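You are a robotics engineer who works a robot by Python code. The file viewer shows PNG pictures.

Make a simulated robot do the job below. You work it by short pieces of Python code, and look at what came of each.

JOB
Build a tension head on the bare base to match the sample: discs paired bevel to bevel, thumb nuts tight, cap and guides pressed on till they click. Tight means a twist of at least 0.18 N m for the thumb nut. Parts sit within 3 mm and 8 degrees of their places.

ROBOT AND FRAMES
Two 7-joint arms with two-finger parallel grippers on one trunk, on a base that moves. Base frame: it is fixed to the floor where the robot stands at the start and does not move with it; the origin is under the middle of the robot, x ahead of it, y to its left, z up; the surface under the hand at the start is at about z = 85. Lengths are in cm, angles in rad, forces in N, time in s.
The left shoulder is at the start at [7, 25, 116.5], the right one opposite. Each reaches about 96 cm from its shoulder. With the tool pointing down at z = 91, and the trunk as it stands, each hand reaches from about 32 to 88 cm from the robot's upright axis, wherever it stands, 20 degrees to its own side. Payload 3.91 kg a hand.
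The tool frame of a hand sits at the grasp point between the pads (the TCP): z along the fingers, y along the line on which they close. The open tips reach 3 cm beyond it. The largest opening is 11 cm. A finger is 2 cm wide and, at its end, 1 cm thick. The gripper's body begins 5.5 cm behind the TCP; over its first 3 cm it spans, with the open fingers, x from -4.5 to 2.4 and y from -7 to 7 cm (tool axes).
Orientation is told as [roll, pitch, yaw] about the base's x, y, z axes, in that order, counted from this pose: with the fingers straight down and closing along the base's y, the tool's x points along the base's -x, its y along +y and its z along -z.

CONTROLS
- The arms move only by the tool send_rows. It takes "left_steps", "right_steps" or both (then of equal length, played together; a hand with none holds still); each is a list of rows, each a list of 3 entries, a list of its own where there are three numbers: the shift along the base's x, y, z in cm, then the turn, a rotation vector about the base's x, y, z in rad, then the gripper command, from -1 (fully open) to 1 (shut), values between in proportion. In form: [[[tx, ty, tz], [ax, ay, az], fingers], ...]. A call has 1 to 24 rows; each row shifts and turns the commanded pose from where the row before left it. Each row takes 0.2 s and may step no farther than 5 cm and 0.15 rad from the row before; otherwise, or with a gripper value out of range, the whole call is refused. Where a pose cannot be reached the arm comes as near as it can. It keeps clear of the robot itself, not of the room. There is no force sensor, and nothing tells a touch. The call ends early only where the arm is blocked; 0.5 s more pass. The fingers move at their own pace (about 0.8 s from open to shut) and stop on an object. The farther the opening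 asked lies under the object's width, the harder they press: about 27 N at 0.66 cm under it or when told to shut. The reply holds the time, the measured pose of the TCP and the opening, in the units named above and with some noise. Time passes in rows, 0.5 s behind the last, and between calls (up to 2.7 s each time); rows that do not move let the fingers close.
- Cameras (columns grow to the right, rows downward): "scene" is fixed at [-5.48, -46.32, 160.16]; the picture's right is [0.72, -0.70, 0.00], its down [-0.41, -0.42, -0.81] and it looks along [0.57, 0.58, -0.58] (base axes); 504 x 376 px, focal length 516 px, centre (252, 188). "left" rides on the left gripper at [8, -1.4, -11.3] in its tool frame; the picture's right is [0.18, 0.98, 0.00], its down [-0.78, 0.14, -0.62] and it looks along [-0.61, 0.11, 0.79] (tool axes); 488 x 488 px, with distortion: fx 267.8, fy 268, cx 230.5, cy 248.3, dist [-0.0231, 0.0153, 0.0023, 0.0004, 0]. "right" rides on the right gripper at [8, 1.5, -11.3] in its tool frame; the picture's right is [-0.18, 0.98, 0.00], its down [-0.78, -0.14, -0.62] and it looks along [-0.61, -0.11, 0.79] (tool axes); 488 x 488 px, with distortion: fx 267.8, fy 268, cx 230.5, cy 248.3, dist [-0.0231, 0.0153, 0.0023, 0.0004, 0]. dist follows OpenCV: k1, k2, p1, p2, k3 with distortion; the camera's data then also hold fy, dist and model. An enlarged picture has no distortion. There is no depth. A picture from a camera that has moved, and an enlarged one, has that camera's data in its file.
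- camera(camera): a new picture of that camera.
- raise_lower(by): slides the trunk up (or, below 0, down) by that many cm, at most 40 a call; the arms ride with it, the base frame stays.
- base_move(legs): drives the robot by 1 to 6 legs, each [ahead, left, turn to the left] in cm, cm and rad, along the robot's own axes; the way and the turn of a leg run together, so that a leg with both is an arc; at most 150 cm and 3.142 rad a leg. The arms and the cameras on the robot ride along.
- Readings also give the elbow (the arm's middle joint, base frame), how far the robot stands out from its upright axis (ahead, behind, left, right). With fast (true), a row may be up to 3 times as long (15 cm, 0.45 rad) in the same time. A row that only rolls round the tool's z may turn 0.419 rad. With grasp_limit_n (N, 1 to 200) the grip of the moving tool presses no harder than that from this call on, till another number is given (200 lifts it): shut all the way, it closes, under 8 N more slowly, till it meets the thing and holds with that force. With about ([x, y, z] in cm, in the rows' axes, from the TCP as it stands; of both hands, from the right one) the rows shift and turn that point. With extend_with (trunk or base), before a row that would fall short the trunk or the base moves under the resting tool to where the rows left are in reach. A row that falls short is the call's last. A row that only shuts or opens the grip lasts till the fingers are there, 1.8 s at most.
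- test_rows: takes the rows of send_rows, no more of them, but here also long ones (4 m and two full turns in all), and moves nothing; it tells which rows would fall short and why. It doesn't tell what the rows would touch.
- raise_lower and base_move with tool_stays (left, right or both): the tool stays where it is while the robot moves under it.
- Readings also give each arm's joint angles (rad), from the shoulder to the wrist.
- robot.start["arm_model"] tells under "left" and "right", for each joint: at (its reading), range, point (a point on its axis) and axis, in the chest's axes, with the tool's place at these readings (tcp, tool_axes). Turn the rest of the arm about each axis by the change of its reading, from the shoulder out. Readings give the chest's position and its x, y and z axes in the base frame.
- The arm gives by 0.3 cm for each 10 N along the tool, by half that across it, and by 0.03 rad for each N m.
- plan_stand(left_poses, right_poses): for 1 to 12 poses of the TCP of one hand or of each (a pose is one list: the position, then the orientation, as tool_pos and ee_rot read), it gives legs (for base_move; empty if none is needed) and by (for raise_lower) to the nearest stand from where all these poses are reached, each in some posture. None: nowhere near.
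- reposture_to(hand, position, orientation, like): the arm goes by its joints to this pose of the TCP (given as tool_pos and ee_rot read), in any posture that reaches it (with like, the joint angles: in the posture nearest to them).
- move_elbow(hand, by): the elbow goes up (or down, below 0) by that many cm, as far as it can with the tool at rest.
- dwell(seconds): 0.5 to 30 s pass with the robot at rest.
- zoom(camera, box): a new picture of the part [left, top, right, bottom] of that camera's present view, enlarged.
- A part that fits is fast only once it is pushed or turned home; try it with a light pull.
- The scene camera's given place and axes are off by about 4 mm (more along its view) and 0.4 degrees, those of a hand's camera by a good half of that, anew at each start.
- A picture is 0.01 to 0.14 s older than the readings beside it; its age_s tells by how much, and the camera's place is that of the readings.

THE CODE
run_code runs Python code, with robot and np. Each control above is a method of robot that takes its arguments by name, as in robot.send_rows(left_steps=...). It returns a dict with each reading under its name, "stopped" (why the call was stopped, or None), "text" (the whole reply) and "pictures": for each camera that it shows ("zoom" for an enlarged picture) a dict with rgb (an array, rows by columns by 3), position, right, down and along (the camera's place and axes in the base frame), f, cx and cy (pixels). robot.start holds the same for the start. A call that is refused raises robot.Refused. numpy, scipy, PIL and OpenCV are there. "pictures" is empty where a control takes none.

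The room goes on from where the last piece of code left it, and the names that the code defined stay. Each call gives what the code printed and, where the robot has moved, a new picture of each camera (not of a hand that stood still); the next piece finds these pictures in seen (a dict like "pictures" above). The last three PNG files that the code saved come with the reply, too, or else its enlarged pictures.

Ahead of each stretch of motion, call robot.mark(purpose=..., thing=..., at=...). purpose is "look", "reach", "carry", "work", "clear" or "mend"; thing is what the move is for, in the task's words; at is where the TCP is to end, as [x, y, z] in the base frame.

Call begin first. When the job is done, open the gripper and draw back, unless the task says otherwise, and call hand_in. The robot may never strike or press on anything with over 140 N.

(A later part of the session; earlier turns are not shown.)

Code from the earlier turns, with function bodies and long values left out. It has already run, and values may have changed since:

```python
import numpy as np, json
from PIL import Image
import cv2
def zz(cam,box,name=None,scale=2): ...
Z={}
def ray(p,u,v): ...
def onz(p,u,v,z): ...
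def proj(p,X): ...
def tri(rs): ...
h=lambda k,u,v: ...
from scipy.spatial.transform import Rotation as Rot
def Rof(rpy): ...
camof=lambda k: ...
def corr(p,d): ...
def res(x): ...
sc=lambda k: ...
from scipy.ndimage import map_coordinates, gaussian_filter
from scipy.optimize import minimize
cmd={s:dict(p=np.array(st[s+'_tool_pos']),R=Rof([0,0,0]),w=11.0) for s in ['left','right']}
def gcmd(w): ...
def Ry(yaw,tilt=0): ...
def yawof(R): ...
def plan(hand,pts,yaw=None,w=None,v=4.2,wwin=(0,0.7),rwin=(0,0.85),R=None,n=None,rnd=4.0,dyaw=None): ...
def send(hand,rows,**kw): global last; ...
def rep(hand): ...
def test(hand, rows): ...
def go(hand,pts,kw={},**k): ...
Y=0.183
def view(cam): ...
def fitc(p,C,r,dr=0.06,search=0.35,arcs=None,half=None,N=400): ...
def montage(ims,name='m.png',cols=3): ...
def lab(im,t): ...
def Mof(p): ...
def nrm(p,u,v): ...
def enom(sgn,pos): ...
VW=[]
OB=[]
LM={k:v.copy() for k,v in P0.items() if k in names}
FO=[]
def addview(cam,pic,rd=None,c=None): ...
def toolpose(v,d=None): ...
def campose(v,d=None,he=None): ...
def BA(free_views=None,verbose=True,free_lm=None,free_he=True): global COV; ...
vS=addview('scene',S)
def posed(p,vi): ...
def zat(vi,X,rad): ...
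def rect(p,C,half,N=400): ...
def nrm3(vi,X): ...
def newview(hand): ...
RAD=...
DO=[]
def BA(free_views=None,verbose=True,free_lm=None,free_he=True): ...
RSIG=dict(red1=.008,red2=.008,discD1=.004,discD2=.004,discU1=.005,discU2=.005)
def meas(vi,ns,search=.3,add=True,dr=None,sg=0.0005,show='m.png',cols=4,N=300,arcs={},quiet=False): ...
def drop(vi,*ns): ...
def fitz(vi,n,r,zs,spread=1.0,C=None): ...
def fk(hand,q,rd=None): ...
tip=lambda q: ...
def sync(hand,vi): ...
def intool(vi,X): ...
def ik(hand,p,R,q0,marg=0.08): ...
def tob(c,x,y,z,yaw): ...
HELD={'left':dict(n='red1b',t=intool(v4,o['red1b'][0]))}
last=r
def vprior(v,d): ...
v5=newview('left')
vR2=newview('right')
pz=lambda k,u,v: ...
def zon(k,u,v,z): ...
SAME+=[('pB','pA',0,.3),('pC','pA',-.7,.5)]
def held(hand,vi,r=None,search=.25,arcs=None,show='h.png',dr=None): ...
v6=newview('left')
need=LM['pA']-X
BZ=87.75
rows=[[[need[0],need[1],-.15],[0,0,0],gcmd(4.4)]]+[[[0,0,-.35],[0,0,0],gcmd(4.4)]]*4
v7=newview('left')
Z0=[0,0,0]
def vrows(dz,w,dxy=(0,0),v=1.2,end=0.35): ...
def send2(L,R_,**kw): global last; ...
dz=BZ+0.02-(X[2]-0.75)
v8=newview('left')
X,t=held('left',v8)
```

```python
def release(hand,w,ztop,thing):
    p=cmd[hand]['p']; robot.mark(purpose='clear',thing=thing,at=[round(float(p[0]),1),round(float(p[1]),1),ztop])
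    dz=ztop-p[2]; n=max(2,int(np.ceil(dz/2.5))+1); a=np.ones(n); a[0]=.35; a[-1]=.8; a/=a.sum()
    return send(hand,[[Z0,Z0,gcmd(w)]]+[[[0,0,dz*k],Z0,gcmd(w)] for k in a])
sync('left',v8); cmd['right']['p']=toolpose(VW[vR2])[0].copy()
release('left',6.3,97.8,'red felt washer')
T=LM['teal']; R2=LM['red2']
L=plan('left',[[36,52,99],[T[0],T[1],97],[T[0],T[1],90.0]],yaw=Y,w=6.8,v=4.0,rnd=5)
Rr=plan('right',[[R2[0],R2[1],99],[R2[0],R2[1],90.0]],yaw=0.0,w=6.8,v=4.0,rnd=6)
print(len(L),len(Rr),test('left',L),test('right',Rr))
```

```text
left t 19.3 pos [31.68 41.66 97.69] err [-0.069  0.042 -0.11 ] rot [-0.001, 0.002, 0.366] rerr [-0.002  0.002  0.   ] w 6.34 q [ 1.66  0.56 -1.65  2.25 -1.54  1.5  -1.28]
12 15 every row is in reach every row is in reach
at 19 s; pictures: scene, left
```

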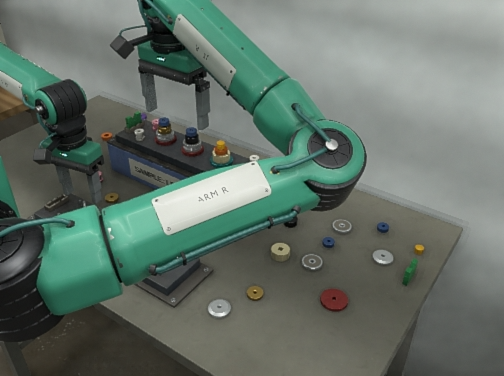

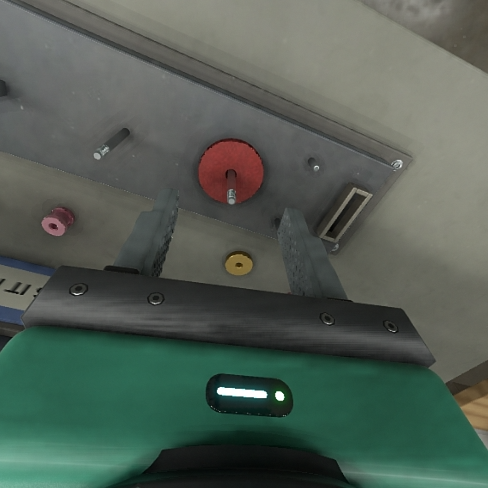

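```python
v9=newview('left'); LM['fA']=np.array([31.72,41.65,88.5]); RAD['fA']=2.6; RSIG['fA']=.008
o=meas(v9,['pA','pB','kNL','brass2','pink1','fA'],search=.25,dr=None,show=None,quiet=True); BA()
print(LM['fA'],LM['pA'],LM['pB'])
sync('left',v9)
L=plan('left',[[36,52,99],[T[0],T[1],97],[T[0],T[1],90.0]],yaw=Y,w=6.8,v=4.0,rnd=5,n=15)
robot.mark(purpose='reach',thing='teal disc and second felt washer',at=[46.7,70.1,88.0])
send2(L,Rr)
v10=newview('left'); vR3=newview('right')
o=meas(v10,['teal'],search=.4,show='a.png',N=500); o=meas(vR3,['red2','discD1','brass1','cream'],search=.4,show='b.png')
```

```text
BA n 119 rms 0.27 worst [(0, 'nWR', 1.1), (2, 'discU2', 1.1), (9, 'nPL', 1.0), (0, 'kNL', 0.8)] depth [(0, 'discD2', -1.8), (9, 'red2', 1.3), (0, 'discD1', -1.2)]
 HE [ 0.04  -0.204 -0.068  0.003 -0.003  0.001] [0.037 0.036 0.068 0.002 0.002 0.002] [-0.128  0.018  0.31   0.001  0.001 -0.002]
[31.72  41.63  88.577] [31.669 41.654 93.203] [33.212 33.271 93.185]
left t 23.3 pos [47.   70.03 90.12] err [ 0.198 -0.163  0.12 ] rot [0.002, 0.0, 0.181] rerr [ 0.002  0.    -0.002] w 6.73 q [ 1.53  0.94 -1.7   1.69 -1.61  1.41 -2.4 ]
right t 23.3 pos [53.75 -9.01 89.94] err [-0.205 -0.032 -0.06 ] rot [0.001, 0.001, 0.003] rerr [0.001 0.001 0.003] w 6.79 q [ 1.45  1.29 -1.62  1.82 -1.64  1.42 -2.43]
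teal d [-0.095 -0.054  0.   ] r 2.618
red2 d [-0.04   0.078  0.   ] r 2.626
discD1 d [0.023 0.154 0.   ] r 1.820
brass1 not in view
cream not in view
at 23 s; pictures: scene, right, left, a.png, b.png
```

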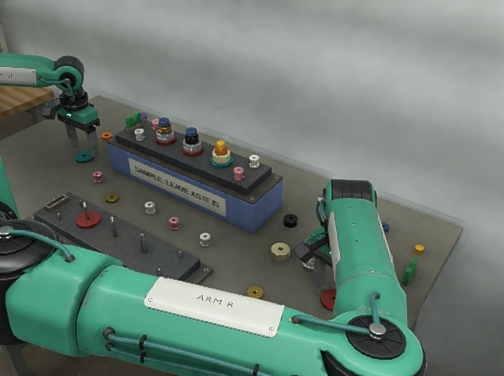

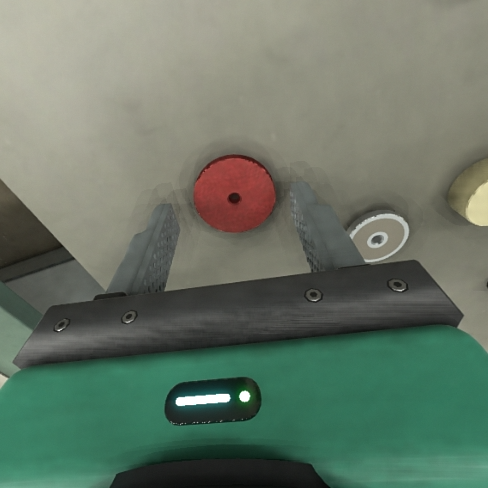

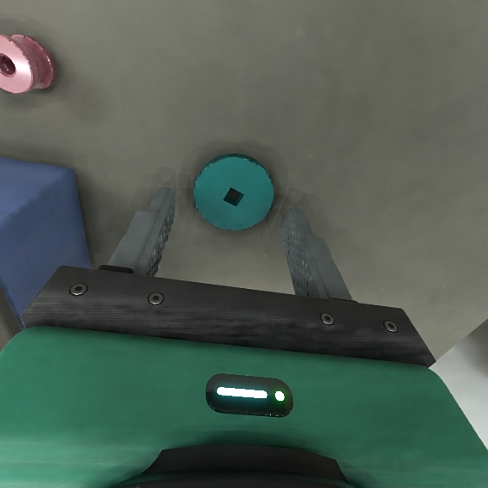

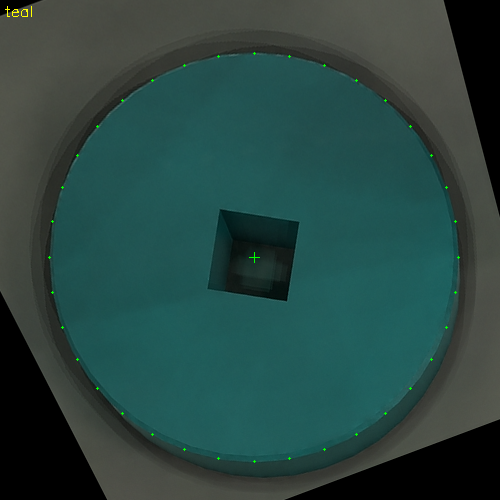

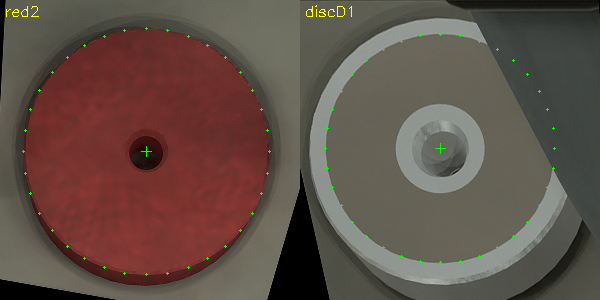

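```python
Z['sc']=zz('scene',[100,210,190,277],'a.png'); Z['sc']['vi']=vS
Z['rf1']=zz('right',[115,185,205,275],'b.png'); Z['rf2']=zz('right',[265,160,355,250],'c.png')
o=meas(vS,['pA','pB','fA'],search=.2,dr=0,sg=0.0002,show=None)
```

```text
pA d [-0.001 -0.004  0.   ] r 0.200
pB d [0.014 0.028 0.   ] r 0.200
fA d [-0.011 -0.059  0.   ] r 2.600
at 23 s; pictures: a.png, b.png, c.png
```

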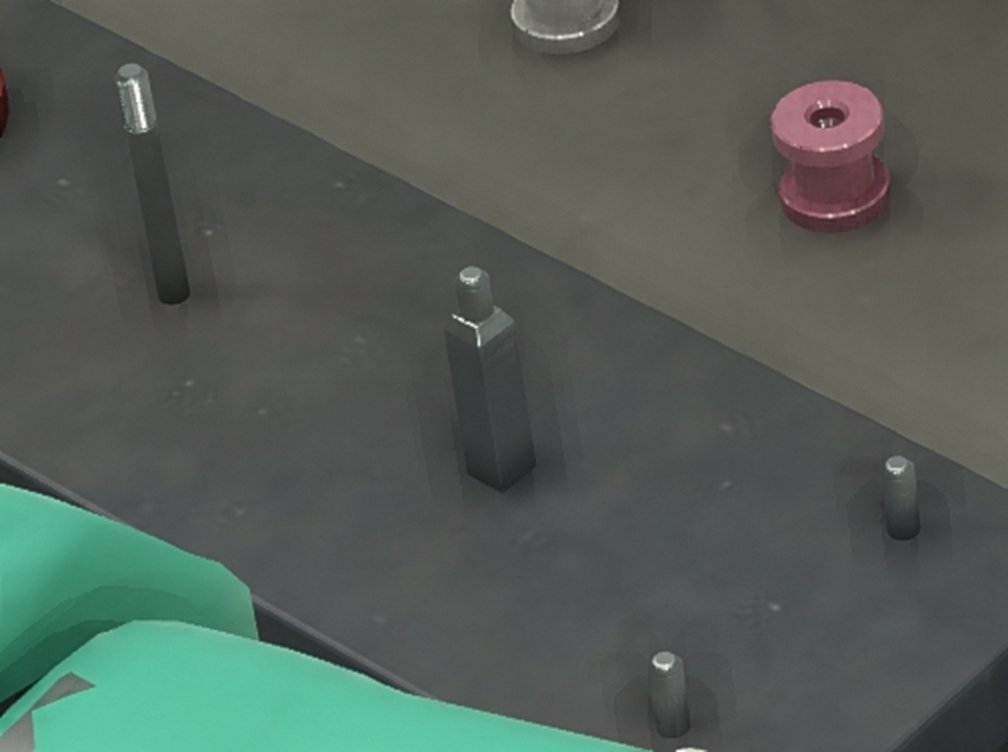

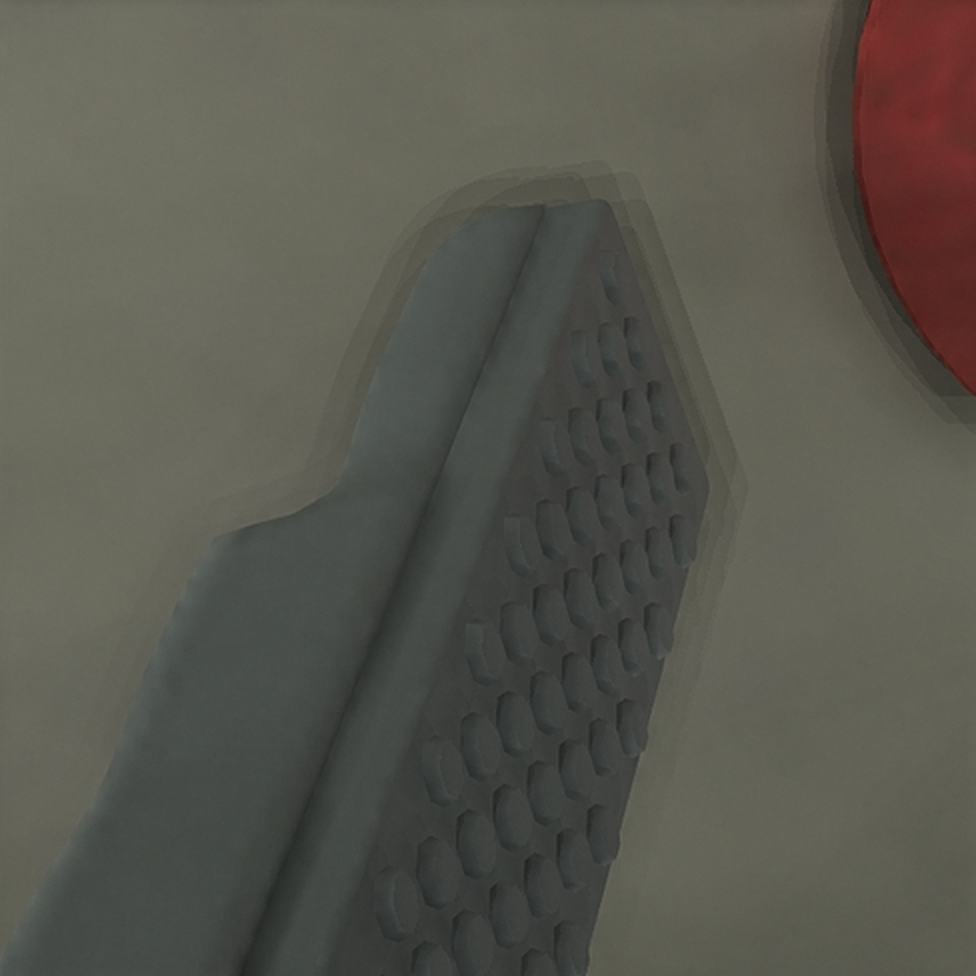

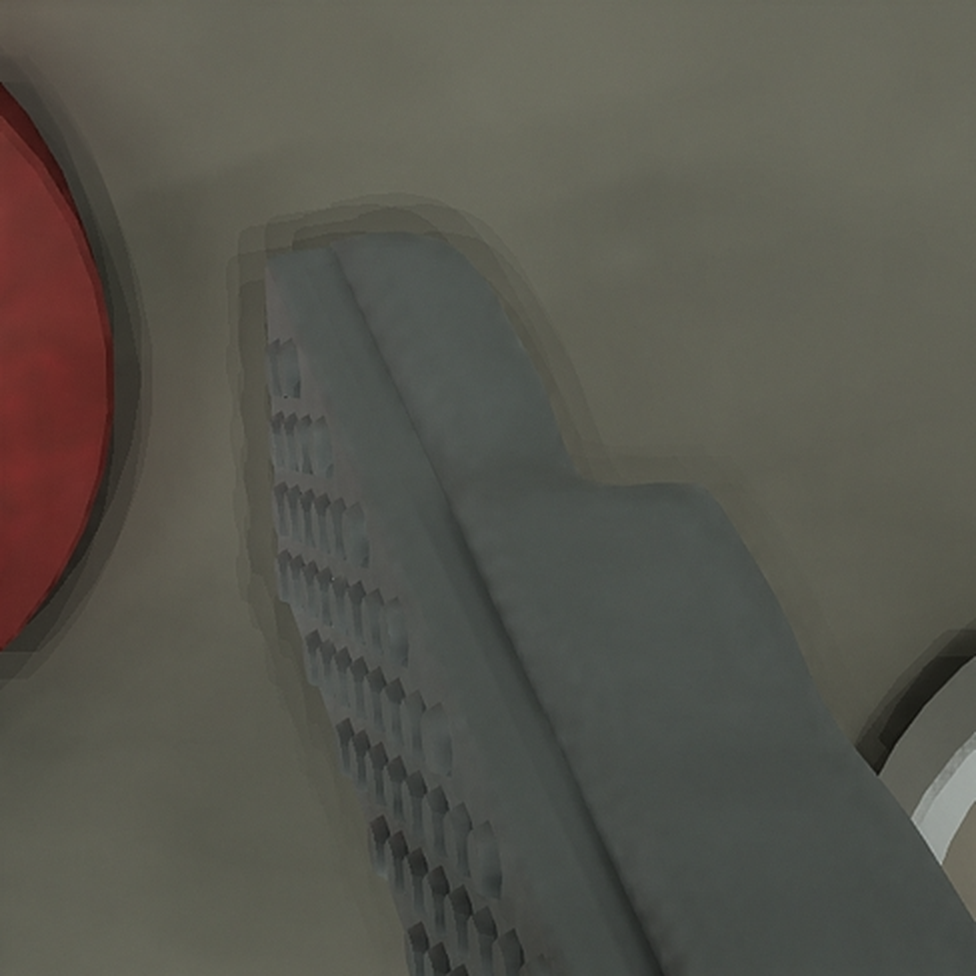

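```python
for k,u,v,X,s in [('rf1',607,197,[1,-3.395,3],.003),('rf1',712,483,[-1,-3.395,3],.003),('rf2',265,253,[1,3.395,3],.003),('r1',749,192,[1,5.49,3],.003),('r1',739,402,[-1,5.49,3],.004)]:
    FO.append(('right',np.array(X,float),nrm(Z[k],u/2,v/2),s))
drop(vS,'nWR')
for n,u,v in [('pC',472,273),('nWR',897,462),('nPR',664,659)]: OB.append((vS,n,nrm(Z['sc'],u/2,v/2),0.00025))
SAME[:]=[s for s in SAME if s[0] not in('pC','teal')]; SAME+=[('teal','red2',0,.05)]
RSIG['teal']=.008; o=meas(v10,['teal','pink2'],search=.2,show=None)
BA()
for n in ['pA','pB','pC','nPR','nWR','nPL','nWL','teal','red2','fA']: print(n,LM[n],COV[n])
c=[zon('sc',u,v,BZ) for u,v in [(467,470),(502,492),(536,466)]]; print(c,np.linalg.norm(c[0]-c[1]),np.linalg.norm(c[2]-c[1]),(c[0]+c[2])/2,np.degrees(np.arctan2(*(c[2]-c[1])[[1,0]])),np.degrees(np.arctan2(*(c[0]-c[1])[[1,0]])))
for z in np.arange(90.8,92.4,.2): print(round(z,1),proj(posed(Z['sc'],vS),np.r_[c[1][:2],z])*2,proj(posed(Z['sc'],vS),np.r_[c[2][:2],z])*2)
u_=LM['kFL']-LM['kFR']+LM['kNL']-LM['kNR']; BYAW=np.arctan2(u_[1],u_[0])-np.pi/2; print('base yaw',BYAW,np.degrees(BYAW))
def fitsq(z,C,a0,s0=1.0,N=400,half=1.0):
    im=rect(z,C,half,N); k=N/(2*half); f=np.log(im.astype(float)+20)
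    gy=[gaussian_filter(f[...,i],2.5,order=(1,0)) for i in range(3)]; gx=[gaussian_filter(f[...,i],2.5,order=(0,1)) for i in range(3)]
    t=np.linspace(-.42,.42,25)
    def pts(x):
        P=[];Nn=[]
        for j in range(4):
            a=x[2]+j*np.pi/2; n=np.array([np.cos(a),np.sin(a)]); m=np.array([-n[1],n[0]]); P.append(x[:2]+x[3]*(n/2+t[:,None]*m)); Nn.append(np.tile(n,(len(t),1)))
        return np.vstack(P),np.vstack(Nn)
    def sc_(x):
        P,Nn=pts(x); rc=[N/2-P[:,0]*k-.5,N/2-P[:,1]*k-.5]
        return -(sum((map_coordinates(gy[i],rc,order=1)*Nn[:,0]+map_coordinates(gx[i],rc,order=1)*Nn[:,1])**2 for i in range(3))**.25).mean()
    G=[np.array([dx,dy,a0+da,s0]) for dx in np.arange(-.08,.09,.02) for dy in np.arange(-.08,.09,.02) for da in np.arange(-.12,.13,.03)]
    x0=min(G,key=sc_); x=minimize(sc_,x0,method='Nelder-Mead',options=dict(initial_simplex=np.vstack([x0,x0+.015*np.eye(4)]),xatol=1e-4,fatol=1e-8)).x
    for p in pts(x)[0][::2]: cv2.circle(im,(int(N/2-p[1]*k),int(N/2-p[0]*k)),1,(255,0,0),-1)
    return C+[x[0],x[1],0],x[2],x[3],im
z=zat(v10,LM['teal'],1.3); Xs,a,s,im=fitsq(z,LM['teal']+[0,0,.05],-.14); print(Xs,a,np.degrees(a),s)
z=zat(vR2,LM['pC'],1.3) if False else Z['b1']
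Xs2,a2,s2,im2=fitsq(z,LM['pC']-[0,0,1.2],.17,.9); print(Xs2,a2,np.degrees(a2),s2)
montage([im,im2])
print(toolpose(VW[v10])[0],toolpose(VW[vR3])[0])
```

```text
teal d [-0.096 -0.054  0.   ] r 2.618
pink2 d [-0.119 -0.041  0.   ] r 1.099
BA n 127 rms 0.28 worst [(9, 'nPL', 1.1), (2, 'discU2', 1.1), (0, 'kNL', 1.1), (0, 'nPL', 1.0)] depth [(0, 'discD2', -2.1), (0, 'discD1', -1.6), (4, 'discD1', -1.0)]
 HE [ 0.029 -0.201 -0.005  0.004 -0.002  0.001] [0.03  0.031 0.056 0.001 0.001 0.001] [-0.084 -0.008  0.471  0.002  0.001 -0.002]
pA [31.668 41.656 93.176] [0.037 0.032 0.056]
pB [33.209 33.293 93.166] [0.035 0.029 0.056]
pC [34.752 24.915 92.482] [0.037 0.033 0.066]
nPR [33.07  17.495 89.358] [0.039 0.034 0.059]
nWR [38.97  18.581 89.359] [0.04  0.033 0.059]
nPL [33.582 47.792 89.358] [0.04  0.036 0.059]
nWL [27.685 46.716 89.357] [0.039 0.036 0.059]
teal [46.714 70.089 85.498] [0.056 0.05  0.059]
red2 [53.927 -8.878 85.492] [0.055 0.039 0.056]
fA [31.73  41.641 88.507] [0.039 0.034 0.064]
[array([34.309, 25.4  , 87.75 ]), array([34.42, 24.47, 87.75]), array([35.263, 24.606, 87.75 ])] 0.9368138315475849 0.8546518494600086 [34.786 25.003 87.75 ] 9.197469765276516 96.77048385707414
90.8 [[481.754 365.277]] [[516.447 339.522]]
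91.0 [[480.402 356.815]] [[515.141 331.077]]
91.2 [[479.047 348.333]] [[513.833 322.612]]
91.4 [[477.689 339.833]] [[512.521 314.129]]
91.6 [[476.328 331.312]] [[511.207 305.626]]
91.8 [[474.963 322.773]] [[509.89  297.105]]
92.0 [[473.596 314.214]] [[508.569 288.563]]
92.2 [[472.225 305.636]] [[507.246 280.003]]
92.4 [[470.852 297.038]] [[505.919 271.423]]
base yaw 0.18213900763486257 10.435796422178704
[46.716 70.088 85.548] -0.15271826782868356 -8.750112201132106 1.0200654062825265
[34.758 24.918 91.282] 0.1824299904467521 10.452468509210822 0.8999338413386915
[47.036 69.993 90.098] [53.763 -9.031 89.901]
at 23 s; pictures: m.png
```

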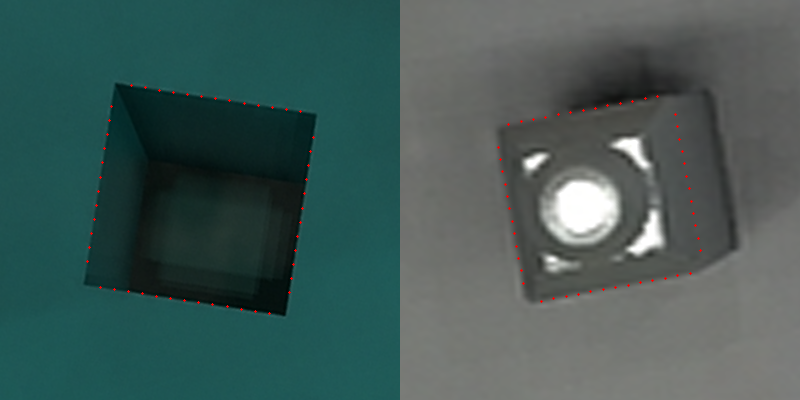

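```python
TZ=LM['red2'][2]-0.75; BZ=LM['fA'][2]-0.75; print(TZ,BZ)
def grasp_rows(hand,vi,n,tip,dia,sq=0.8):
    sync(hand,vi); c=cmd[hand]; d=np.r_[LM[n][:2],TZ+3+tip]-c['p']; w=c['w']
    k=max(3,int(np.ceil(-d[2]/0.9))+1); a=np.ones(k); a[0]=.6; a[-1]=.5; a/=a.sum(); b=np.zeros(k); b[:2]=[.7,.3]
    return [[[d[0]*bb,d[1]*bb,d[2]*aa],Z0,gcmd(w)] for aa,bb in zip(a,b)]+[[Z0,Z0,gcmd(w)],[Z0,Z0,gcmd(dia-sq)]]
robot.mark(purpose='reach',thing='teal disc and second felt washer',at=[46.7,70.1,88.0])
L=grasp_rows('left',v10,'teal',.2,5.2); Rr=grasp_rows('right',vR3,'red2',.2,5.2); print(len(L),len(Rr))
send2(L,Rr)
def inhand(hand,n,zrim,extra=(),show='h.png',arcs=None,bysize=True):
    vi=newview(hand)
    if extra: meas(vi,list(extra),search=.3,show=None,quiet=True)
    BA(free_views=[vi],free_lm=[],free_he=False,verbose=bool(extra))
    p,R=toolpose(VW[vi]); HELD[hand]=dict(n=n,t=R.T@(np.r_[p[:2],zrim]-p))
    X,t=held(hand,vi,show=show,arcs=arcs,search=.35)
    HELD[hand]['t']=t; sync(hand,vi); return vi
v11=inhand('left','teal',LM['teal'][2],['pink2'],'a.png'); vR4=inhand('right','red2',LM['red2'][2],[],'b.png')
```

```text
84.74166342538163 87.75721652557398
6 6
left t 25.0 pos [46.66 70.12 88.02] err [-0.054  0.031  0.078] rot [0.002, -0.001, 0.181] rerr [ 0.002 -0.001 -0.002] w 5.03 q [ 1.5   0.95 -1.71  1.69 -1.64  1.38 -2.4 ]
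right t 25.0 pos [54.01 -8.92 88.11] err [ 0.083 -0.042  0.168] rot [0.003, 0.001, 0.005] rerr [0.003 0.001 0.005] w 5.11 q [ 1.42  1.28 -1.63  1.8  -1.66  1.38 -2.43]
held teal world [46.714 70.156 85.498] tool [-0.111  0.026  2.524] moved [-0.115  0.033  0.   ] r 2.593 dz by size -0.035
held red2 world [53.908 -8.919 85.492] tool [ 0.098 -0.027  2.636] moved [ 0.102 -0.022  0.   ] r 2.603 dz by size 0.017
at 25 s; pictures: scene, right, left, a.png, b.png
```

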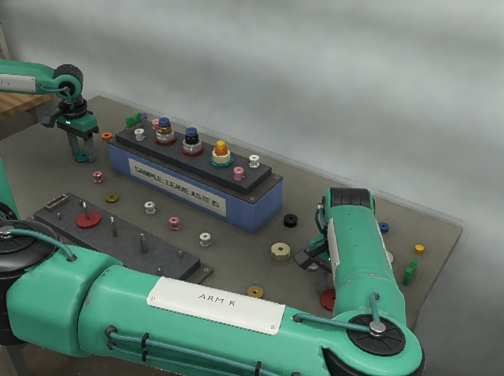

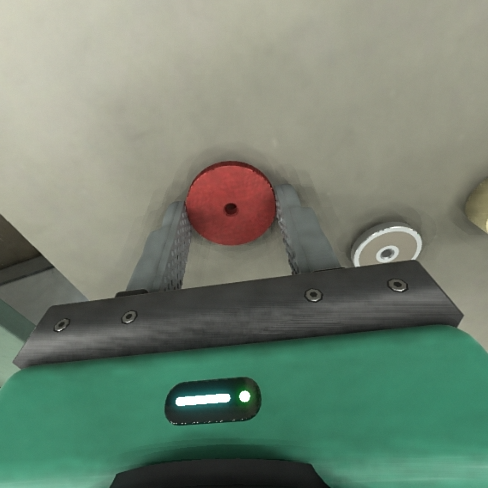

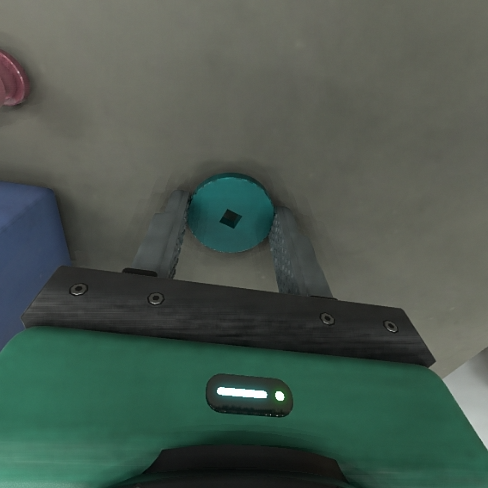

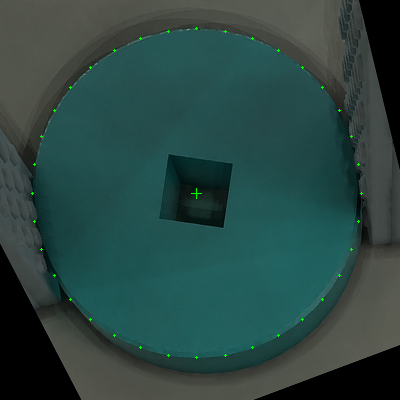

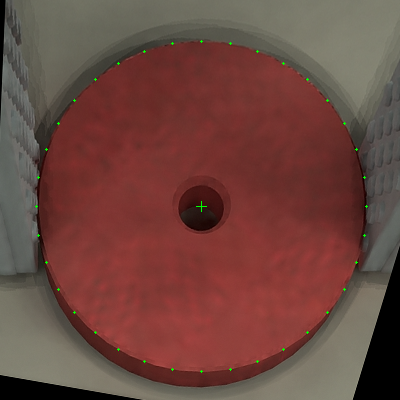

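```python
def held(hand,vi,r=None,search=.25,arcs=None,show='h.png',dr=None,bysize=False,quiet=False):
    H=HELD[hand]; p,R=toolpose(VW[vi]); C=p+R@H['t']; rr=r or RAD[H['n']]
    z=zat(vi,C,rr+search+.25); X,r_,im=fitc(z,C,rr,dr=(max(.03,.02*rr) if dr is None else dr),search=search,N=400,arcs=arcs)
    cp=campose(VW[vi])[0]; hh=cp[2]-X[2]
    if bysize: X=cp+(X-cp)*(rr/r_)
    t=R.T@(X-p); H['im']=im
    if not quiet: print('held',H['n'],'world',X,'tool',t,'moved',t-H['t'],'r %.3f'%r_,'dz by size %.3f'%(hh-hh*rr/r_))
    if show: Image.fromarray(im).save(show)
    return X,t
RAD['teal']=2.602
X,t=held('left',v11,bysize=True,show=None); HELD['left']['t']=t
z=zat(v11,X,1.3); Xs,a,s,im=fitsq(z,X+[0,0,.05],-.14); print(Xs,a,s)
yawC=yawof(toolpose(VW[v11])[1])+(BYAW-a); print(yawC)
def target(hand,P,zc,yaw):  # TCP that puts the held rim centre over P at height zc
    return np.r_[P[:2],zc]-Ry(yaw)@HELD[hand]['t']
tg=target('left',LM['pC'],LM['pC'][2]+.6+.75,yawC); print(tg)
robot.mark(purpose='carry',thing='teal disc',at=[34.7,24.9,91.0])
p=cmd['left']['p']
go('left',[[p[0]-.5,p[1],99],[tg[0]+.5,tg[1]+2,99.5],tg],yaw=yawC,v=4.2,rnd=5,rwin=(.15,.8))
v12=newview('left')
```

```text
held teal world [46.737 70.165 85.452] tool [-0.136  0.03   2.57 ] moved [-0.025  0.004  0.046] r 2.593 dz by size -0.045
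[46.743 70.166 85.502] -0.14526847051478609 1.0221988711651897
0.508616012253313
[34.648 24.823 96.402]
left t 29.2 pos [34.58 25.13 96.18] err [-0.068  0.307 -0.222] rot [0.001, 0.0, 0.512] rerr [0.001 0.    0.003] w 5.03 q [ 1.65  0.11 -1.66  1.94 -1.53  1.47 -0.99]
at 29 s; pictures: scene, left, 289_zoom.png, 290_zoom.png
```

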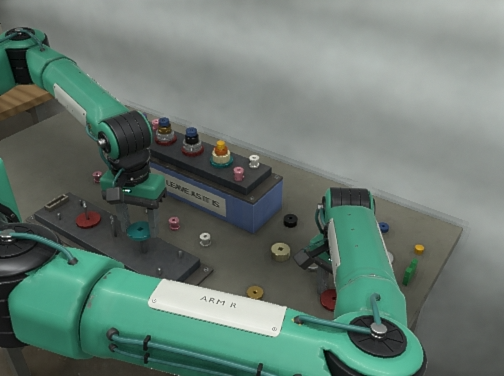

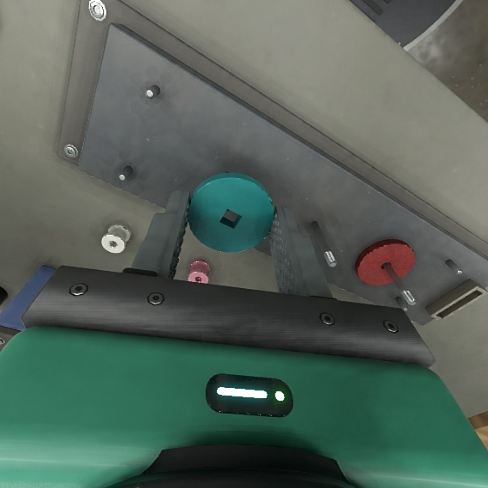

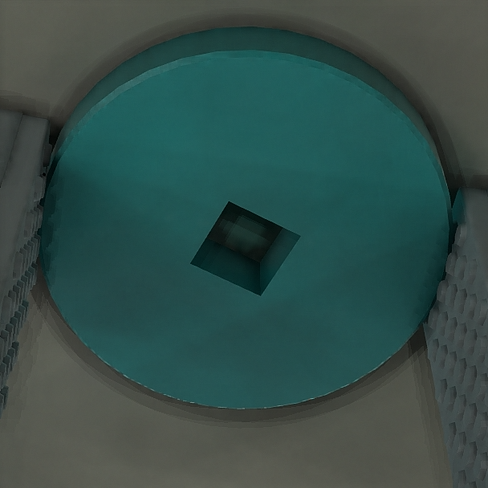

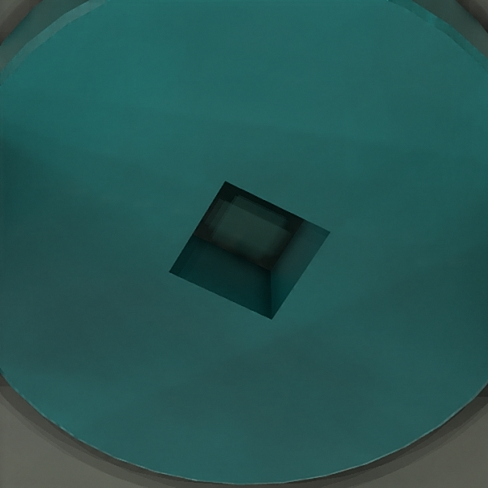

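```python
print(VW[v12]['cp'],seen['left']['position'],view('left')['position'])
def locate(hand,ns,vi=None,search=.3,full=True,show='a.png',sg=.0005):
    vi=newview(hand) if vi is None else vi
    big=[n for n in ns if RAD[n]>.5 or n in('pA','pB')]
    meas(vi,big,search=search,dr=0,show=None,quiet=True); BA(free_views=[vi],free_lm=[],free_he=False,verbose=False)
    o=meas(vi,ns,search=.08,dr=None,show=show,N=240,cols=5,quiet=True,sg=sg)
    for i,ob in enumerate(OB):
        if ob[0]==vi and ob[1][0]=='n' and ob[1][1].isupper(): OB[i]=ob[:3]+(0.0015,)
    if full: BA()
    else: BA(free_views=[vi],free_lm=[],free_he=False)
    return vi
_meas=meas
def meas(vi,ns,dr=None,**k):
    small=[n for n in ns if RAD[n]<.5]; 
    return _meas(vi,ns,dr=dr,**k) if dr is not None or not small else _meas2(vi,ns,**k)
def _meas2(vi,ns,search=.3,add=True,sg=0.0005,show='m.png',cols=4,N=300,arcs={},quiet=False):
    ims=[];out={}
    for n in ns:
        rr=RAD[n]; z=zat(vi,LM[n],rr+search+.25)
        if z is None: continue
        X,r_,im=fitc(z,LM[n],rr,dr=(0 if rr<.5 else max(.02,.02*rr)),search=search,N=N,arcs=arcs.get(n))
        if not quiet: print(n,'d',X-LM[n],'r %.3f'%r_)
        ims.append(lab(im,n)); out[n]=(X,r_)
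        if add:
            drop(vi,n); OB.append((vi,n,nrm3(vi,X),sg))
            if n in RSIG and n not in arcs:
                hh=campose(VW[vi])[0][2]-X[2]; DO.append((vi,n,hh*rr/r_,hh*RSIG[n]/rr))
    if show and ims: montage(ims,show,cols)
    return out
locate('left',['pA','pB','fA','white1','kNR','kFR','nPR','nWR'],vi=v12)
X,t=held('left',v12,bysize=True,show=None)
z=zat(v12,X,1.3); Xs,a,s,im=fitsq(z,X+[0,0,.05],.18); print(Xs,a-BYAW,s,'need',LM['pC']-Xs); Image.fromarray(im).save('b.png')
zz('scene',[110,205,170,250],'c.png');
```

```text
[ 28.37  19.78 107.63] [ 28.37  19.78 107.63] [ 28.37  19.78 107.63]
BA n 135 rms 0.32 worst [(18, 'nWR', 2.0), (0, 'nWR', 1.1), (0, 'kNL', 1.1), (9, 'nPL', 1.1)] depth [(0, 'discD2', -2.1), (0, 'discD1', -1.6), (4, 'discD1', -1.0)]
 HE [ 0.029 -0.194 -0.02   0.005 -0.002  0.   ] [0.028 0.03  0.055 0.001 0.001 0.001] [-0.084 -0.012  0.473  0.001  0.001 -0.002]
held teal world [34.672 25.103 93.648] tool [-0.15   0.031  2.598] moved [-0.014  0.001  0.029] r 2.597 dz by size -0.029
[34.683 25.11  93.698] 0.0027572940495305676 1.0247791042122607 need [ 0.069 -0.185 -1.208]
at 29 s; pictures: a.png, b.png, c.png
```

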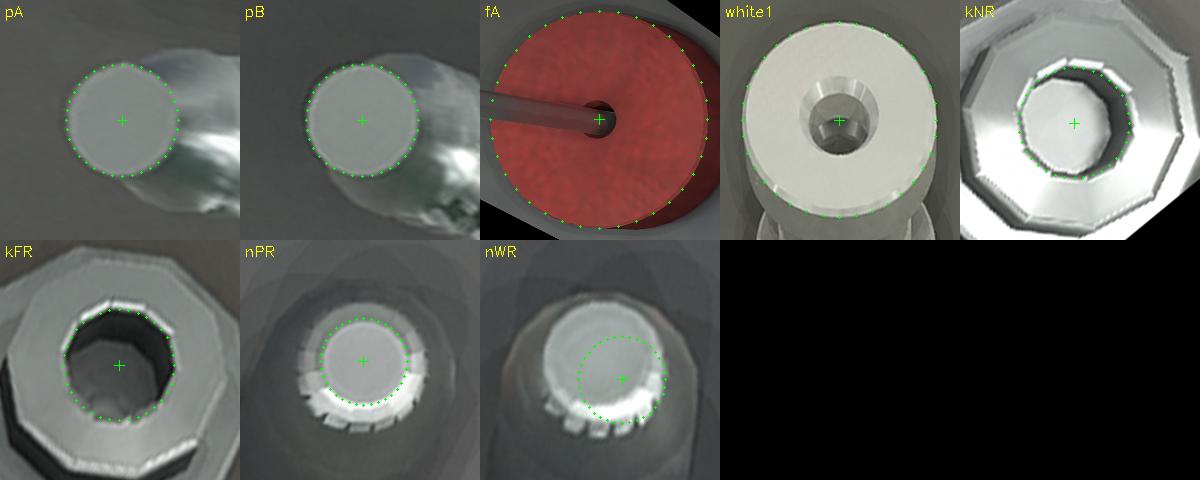

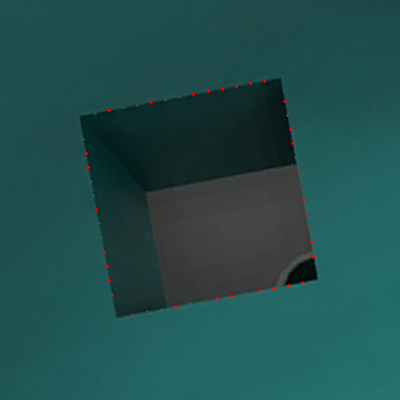

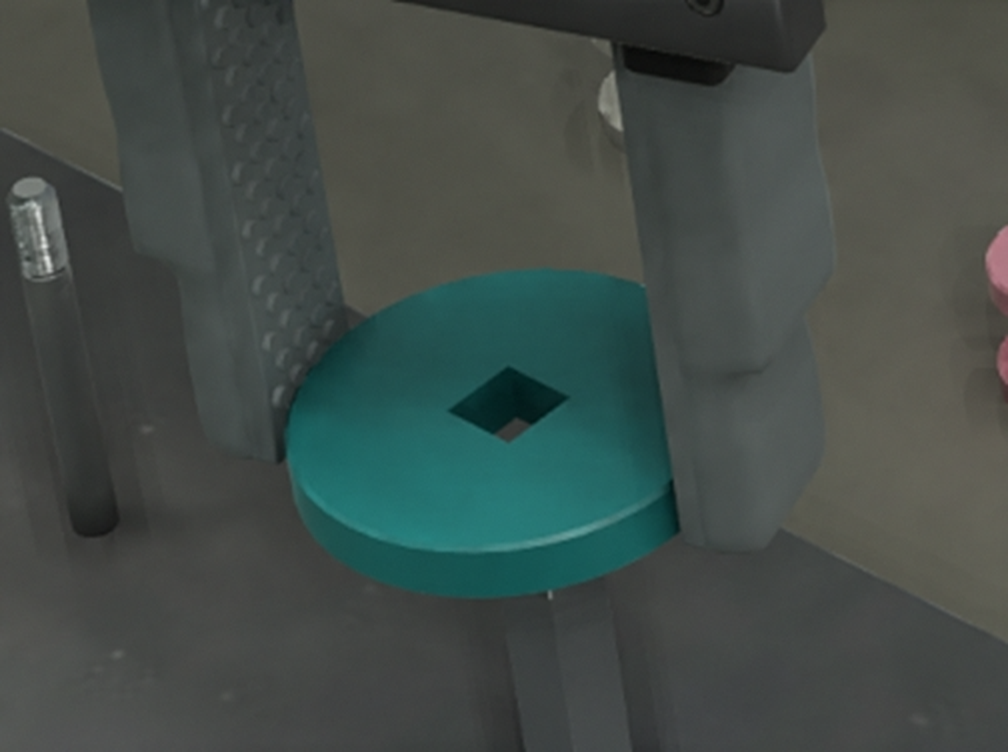

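```python
drop(v12,'nWR'); BA(verbose=False)
X,t=held('left',v12,bysize=True,show=None)
z=zat(v12,X,1.3); Xs,a,s,im=fitsq(z,X+[0,0,.05],.18)
def stereo(vi,Xh,Xs_):
    a=campose(VW[vi])[0]; b=campose(VW[vS])[0]; u=lambda d:d/np.linalg.norm(d)
    return tri([(a,u(Xh-a)),(b,u(Xs_-b))])
z2=zat(vS,Xs,1.5); Xs2,a2,s2,im2=fitsq(z2,Xs,.18); X3,e=stereo(v12,Xs,Xs2); print(Xs,Xs2,X3,e)
need=LM['pC']-X3; print(need)
if np.linalg.norm(X3-Xs)<0.15:
    sync('left',v12); w=4.4
    # bottom of disc from 0.4 above the tip to 0.3 below the shoulder
    dz=(LM['pC'][2]-1.55)-(X3[2]-.8); print(dz)
    rows=[[[need[0],need[1],-.2],Z0,gcmd(w)]]+[[[0,0,(dz+.2)/4],Z0,gcmd(w)]]*4
    send('left',rows)
    v13=locate('left',['pB','pA','white1','kFR','kNR'],full=False)
    X,t=held('left',v13); print('off',LM['pC']-X)
```

```text
held teal world [34.669 25.097 93.651] tool [-0.148  0.031  2.596] moved [-0.012  0.001  0.027] r 2.597 dz by size -0.027
[34.68  25.102 93.701] [34.68  25.178 93.701] [34.62  25.059 93.813] [0.006, 0.006]
[ 0.131 -0.133 -1.322]
-2.0719276670986346
left t 30.7 pos [34.77 24.91 94.12] err [ 0.08   0.045 -0.055] rot [0.001, 0.0, 0.512] rerr [0.001 0.    0.003] w 5.03 q [ 1.62  0.1  -1.69  1.93 -1.57  1.44 -0.99]
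BA n 5 rms 0.28 worst [(19, 'pB', 0.6), (19, 'white1', 0.5), (19, 'kFR', 0.3), (19, 'kNR', 0.2)] depth []
held teal world [34.723 24.953 91.652] tool [-0.133  0.029  2.57 ] moved [ 0.003 -0.001  0.   ] r 2.598 dz by size -0.020
off [ 0.029 -0.027  0.839]
at 31 s; pictures: scene, left, a.png, h.png
```

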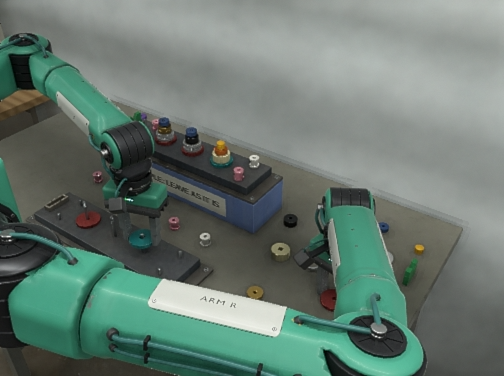

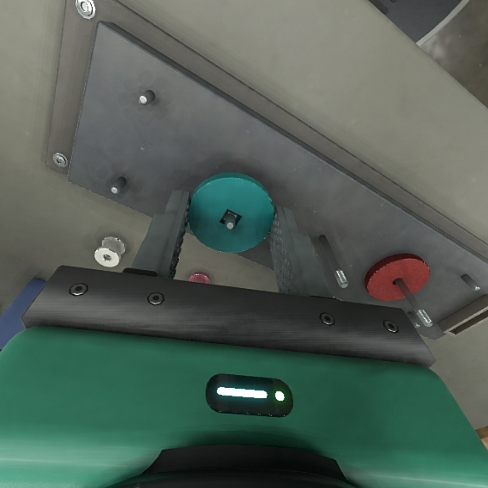

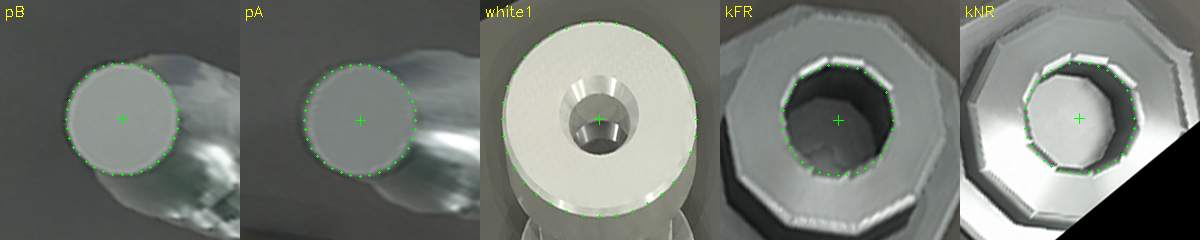

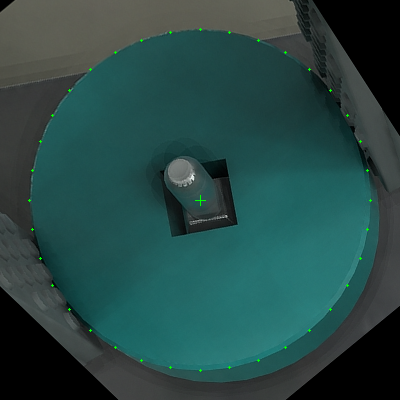

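```python
sync('left',v13); dz=BZ+.77-X[2]
send('left',vrows(dz,4.4,(0.0,-0.01)))
v14=locate('left',['pB','pA','kFR','kNR'],full=False,show=None)
X,t=held('left',v14); print('gap',X[2]-BZ-.75)
if abs(X[2]-BZ-.75)<.2:
    sync('left',v14); release('left',6.3,97.3,'teal disc')
    v15=newview('left'); LM['tC']=np.r_[X[:2],BZ+.75]; RAD['tC']=2.6; RSIG['tC']=.008
    locate('left',['pB','pA','pC','fA','tC','white1','kFR','kNR'],vi=v15); print(LM['tC'],LM['pC'])
```

```text
left t 31.7 pos [34.75 24.79 91.04] err [ 0.127 -0.062 -0.057] rot [0.0, 0.002, 0.51] rerr [-0.001  0.002  0.001] w 5.03 q [ 1.58  0.09 -1.74  1.92 -1.62  1.41 -0.99]
BA n 3 rms 1.42 worst [(20, 'pB', 3.1), (20, 'pA', 1.2), (20, 'kFR', 1.1)] depth []
held teal world [34.731 24.961 88.39 ] tool [-0.137  0.025  2.57 ] moved [-0.001 -0.005  0.   ] r 2.600 dz by size -0.008
gap -0.11702089891898027
left t 33.4 pos [34.75 25.02 97.36] err [0.126 0.143 0.06 ] rot [0.001, 0.003, 0.51] rerr [-0.001  0.003  0.001] w 6.33 q [ 1.66  0.11 -1.64  1.93 -1.51  1.48 -1.  ]
BA n 150 rms 0.4 worst [(0, 'pC', 3.4), (20, 'pB', 2.3), (0, 'kNL', 1.2), (9, 'nPL', 1.2)] depth [(0, 'discD2', -2.2), (0, 'discD1', -1.6), (4, 'discD1', -1.0)]
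 HE [ 0.036 -0.192 -0.017  0.005 -0.002 -0.001] [0.027 0.03  0.055 0.001 0.001 0.001] [-0.086 -0.011  0.492  0.001  0.001 -0.003]
[34.858 24.896 88.485] [34.769 24.927 92.332]
at 33 s; pictures: scene, left, h.png, a.png
```

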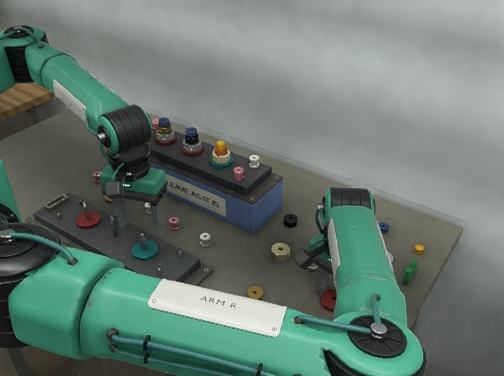

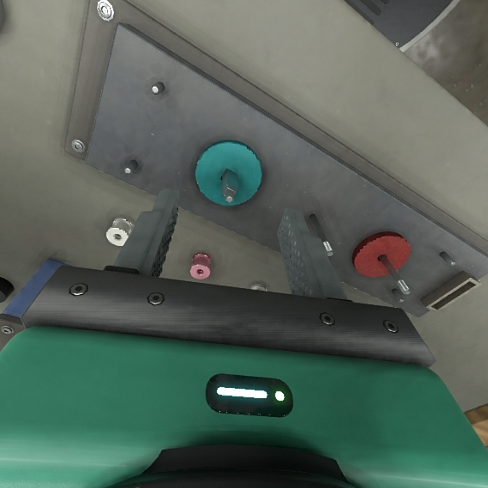

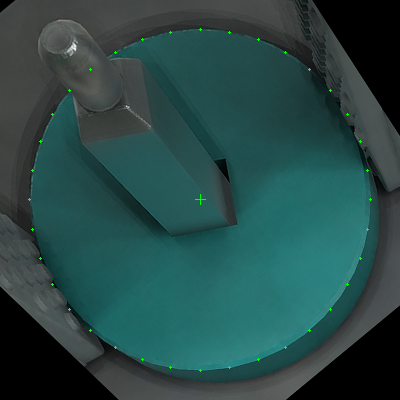

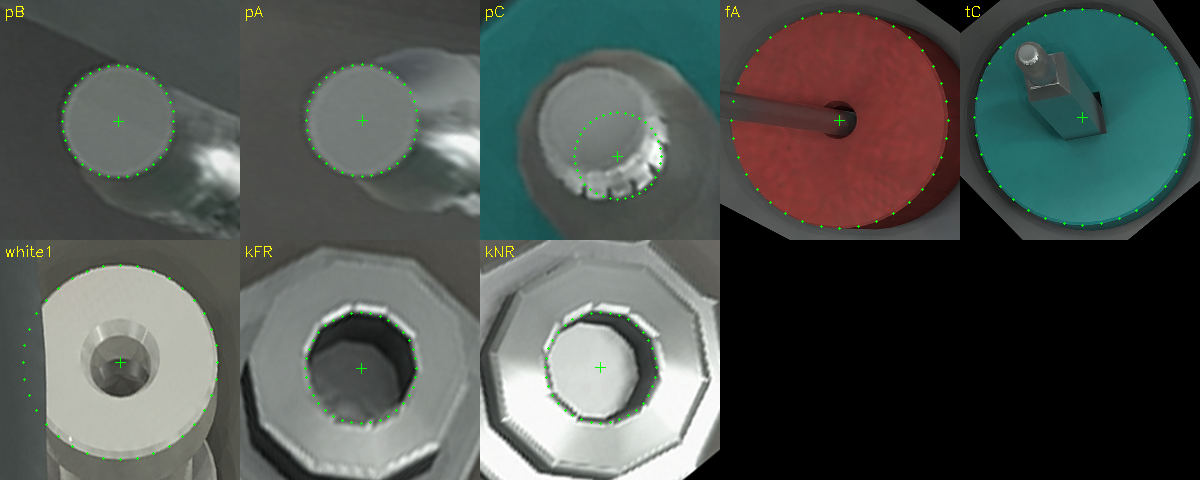

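```python
drop(v15,'pC'); drop(v14,'pB'); BA(verbose=False)
RAD.update(pC=.158,nPR=.158,nWR=.158,nPL=.158,nWL=.158)
meas(v15,['pC','nPR','nWR'],search=.04,dr=0,show='a.png',N=240,sg=.001); BA()
def resid(vi):
    return {o[1]:float(np.linalg.norm(nrm3(vi,LM[o[1]])-o[2])/o[3]) for o in OB if o[0]==vi}
def locate(hand,ns,vi=None,search=.3,full=False,show='a.png',sg=.0005,new=()):
    vi=newview(hand) if vi is None else vi
    big=[n for n in ns if (RAD[n]>.5 or n in('pA','pB')) and n not in new]
    one=lambda vb=False:BA(free_views=[vi],free_lm=[],free_he=False,verbose=vb)
    def clean():
        while True:
            rs=resid(vi)
            if not rs or max(rs.values())<2.5: return
            n=max(rs,key=rs.get); print(' drop',n,round(rs[n],1)); drop(vi,n); one()
    meas(vi,big,search=search,dr=0,show=None,quiet=True); one(); clean()
    meas(vi,[n for n in ns if n not in new],search=.06,dr=None,show=show,N=240,cols=5,quiet=True,sg=sg)
    for i,ob in enumerate(OB):
        if ob[0]==vi and RAD[ob[1]]==.158: OB[i]=ob[:3]+(0.0012,)
    one(); clean(); print(' view',vi,{k:round(v,1) for k,v in resid(vi).items()},'d',VW[vi]['d'][:3])
    if new: meas(vi,list(new),search=.3,show='n.png',N=240,cols=5,sg=sg)
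    if full: BA()
    elif new: BA(free_views=[vi],free_lm=list(new),free_he=False,verbose=False)
    return vi
print(LM['pC'],LM['tC'])
sync('left',v15)
X,t=held('right',vR4,bysize=True,show=None); HELD['right']['t']=t
O=LM['orange']; p=cmd['right']['p']
tg=target('right',LM['pB'],LM['pB'][2]+.65+.75,0.0); print(tg)
L=plan('left',[[36,30,101],[44,63,101],[O[0],O[1],98],[O[0],O[1],90.4]],yaw=.4,w=4.8,v=4.4,rnd=5)
Rr=plan('right',[[p[0]-.5,p[1],99],[tg[0]+.5,tg[1]-2,100],tg],yaw=0.0,v=4.2,rnd=5,n=len(L))
print(len(L),len(Rr),test('left',L),test('right',Rr))
print(robot.test_rows(left_steps=L,right_steps=Rr)['text'])
```

```text
pC d [0.017 0.018 0.   ] r 0.158
nPR d [-0.027 -0.033  0.   ] r 0.158
nWR d [0.035 0.004 0.   ] r 0.158
BA n 151 rms 0.32 worst [(21, 'nPR', 1.9), (0, 'kNL', 1.2), (9, 'nPL', 1.2), (9, 'nPR', 1.1)] depth [(0, 'discD2', -2.1), (0, 'discD1', -1.6), (4, 'discD1', -1.0)]
 HE [ 0.031 -0.206 -0.019  0.005 -0.002 -0.   ] [0.027 0.029 0.055 0.001 0.001 0.001] [-0.087 -0.003  0.487  0.002  0.001 -0.003]
[34.781 24.923 92.502] [34.856 24.896 88.469]
held red2 world [53.912 -8.911 85.505] tool [ 0.094 -0.019  2.623] moved [-0.004  0.008 -0.013] r 2.602 dz by size 0.013
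[33.326 33.311 97.19 ]
17 17 every row is in reach right hand would fall short: row 12, 13, 14, 15, 16, 17 (row 12: the arm would meet the other arm; short by 2.1 cm and 0.0 rad; the last pose is in reach with the trunk moved by -30.0 cm; with extend_with the robot looks for a place from which the rows are in reach)
every row is in reach
at 33 s; pictures: scene, a.png
```

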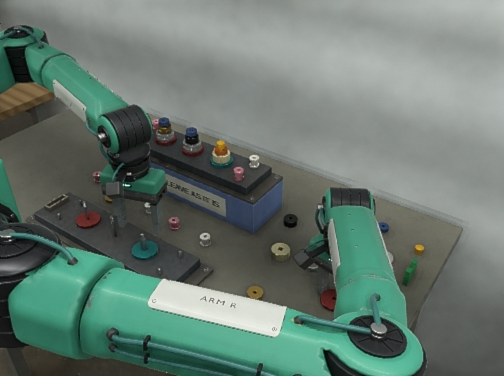

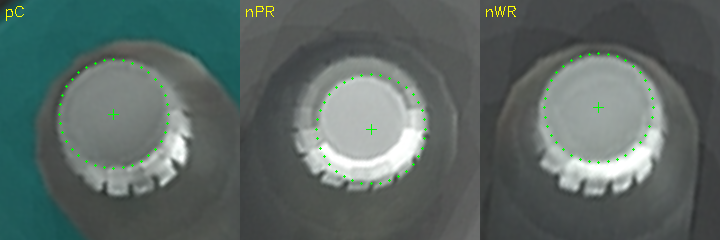

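```python
drop(v15,'nPR','nWR'); BA(verbose=False)
robot.mark(purpose='carry',thing='second felt washer',at=[33.2,33.3,91.1])
send2(L,Rr)
vR5=locate('right',['pA','fA','tC','pink1','white2','kNR','kNL','kFR'],full=True,search=.4)
X,t=held('right',vR5,bysize=True); print('need',LM['pB']-X)
```

```text
left t 37.9 pos [56.62 74.6  90.39] err [-0.016 -0.351 -0.01 ] rot [0.002, 0.002, 0.401] rerr [0.001 0.003 0.001] w 4.84 q [ 1.51  0.77 -1.65  1.26 -1.58  1.44 -2.43]
right t 37.9 pos [33.55 32.97 97.06] err [ 0.224 -0.341 -0.13 ] rot [0.001, 0.001, 0.005] rerr [0.001 0.001 0.005] w 5.06 q [ 1.56  0.38 -1.58  2.14 -1.58  1.56 -1.2 ]
 view 22 {'pA': 0.5, 'fA': 0.5, 'tC': 1.1, 'pink1': 2.1, 'white2': 0.2, 'kFR': 2.1} d [-0.078  0.165 -0.009]
BA n 155 rms 0.32 worst [(22, 'kFR', 1.4), (22, 'pink1', 1.4), (9, 'nPL', 1.2), (0, 'kNL', 1.2)] depth [(0, 'discD2', -2.2), (0, 'discD1', -1.6), (4, 'discD1', -1.1)]
 HE [ 0.014 -0.204 -0.031  0.005 -0.002 -0.   ] [0.026 0.028 0.053 0.001 0.001 0.001] [-0.084  0.     0.468  0.002  0.002 -0.003]
held red2 world [33.385 33.093 94.443] tool [ 0.099 -0.013  2.618] moved [ 0.005  0.006 -0.005] r 2.601 dz by size 0.005
need [-0.146  0.182 -1.264]
at 38 s; pictures: scene, right, left, a.png, h.png
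```

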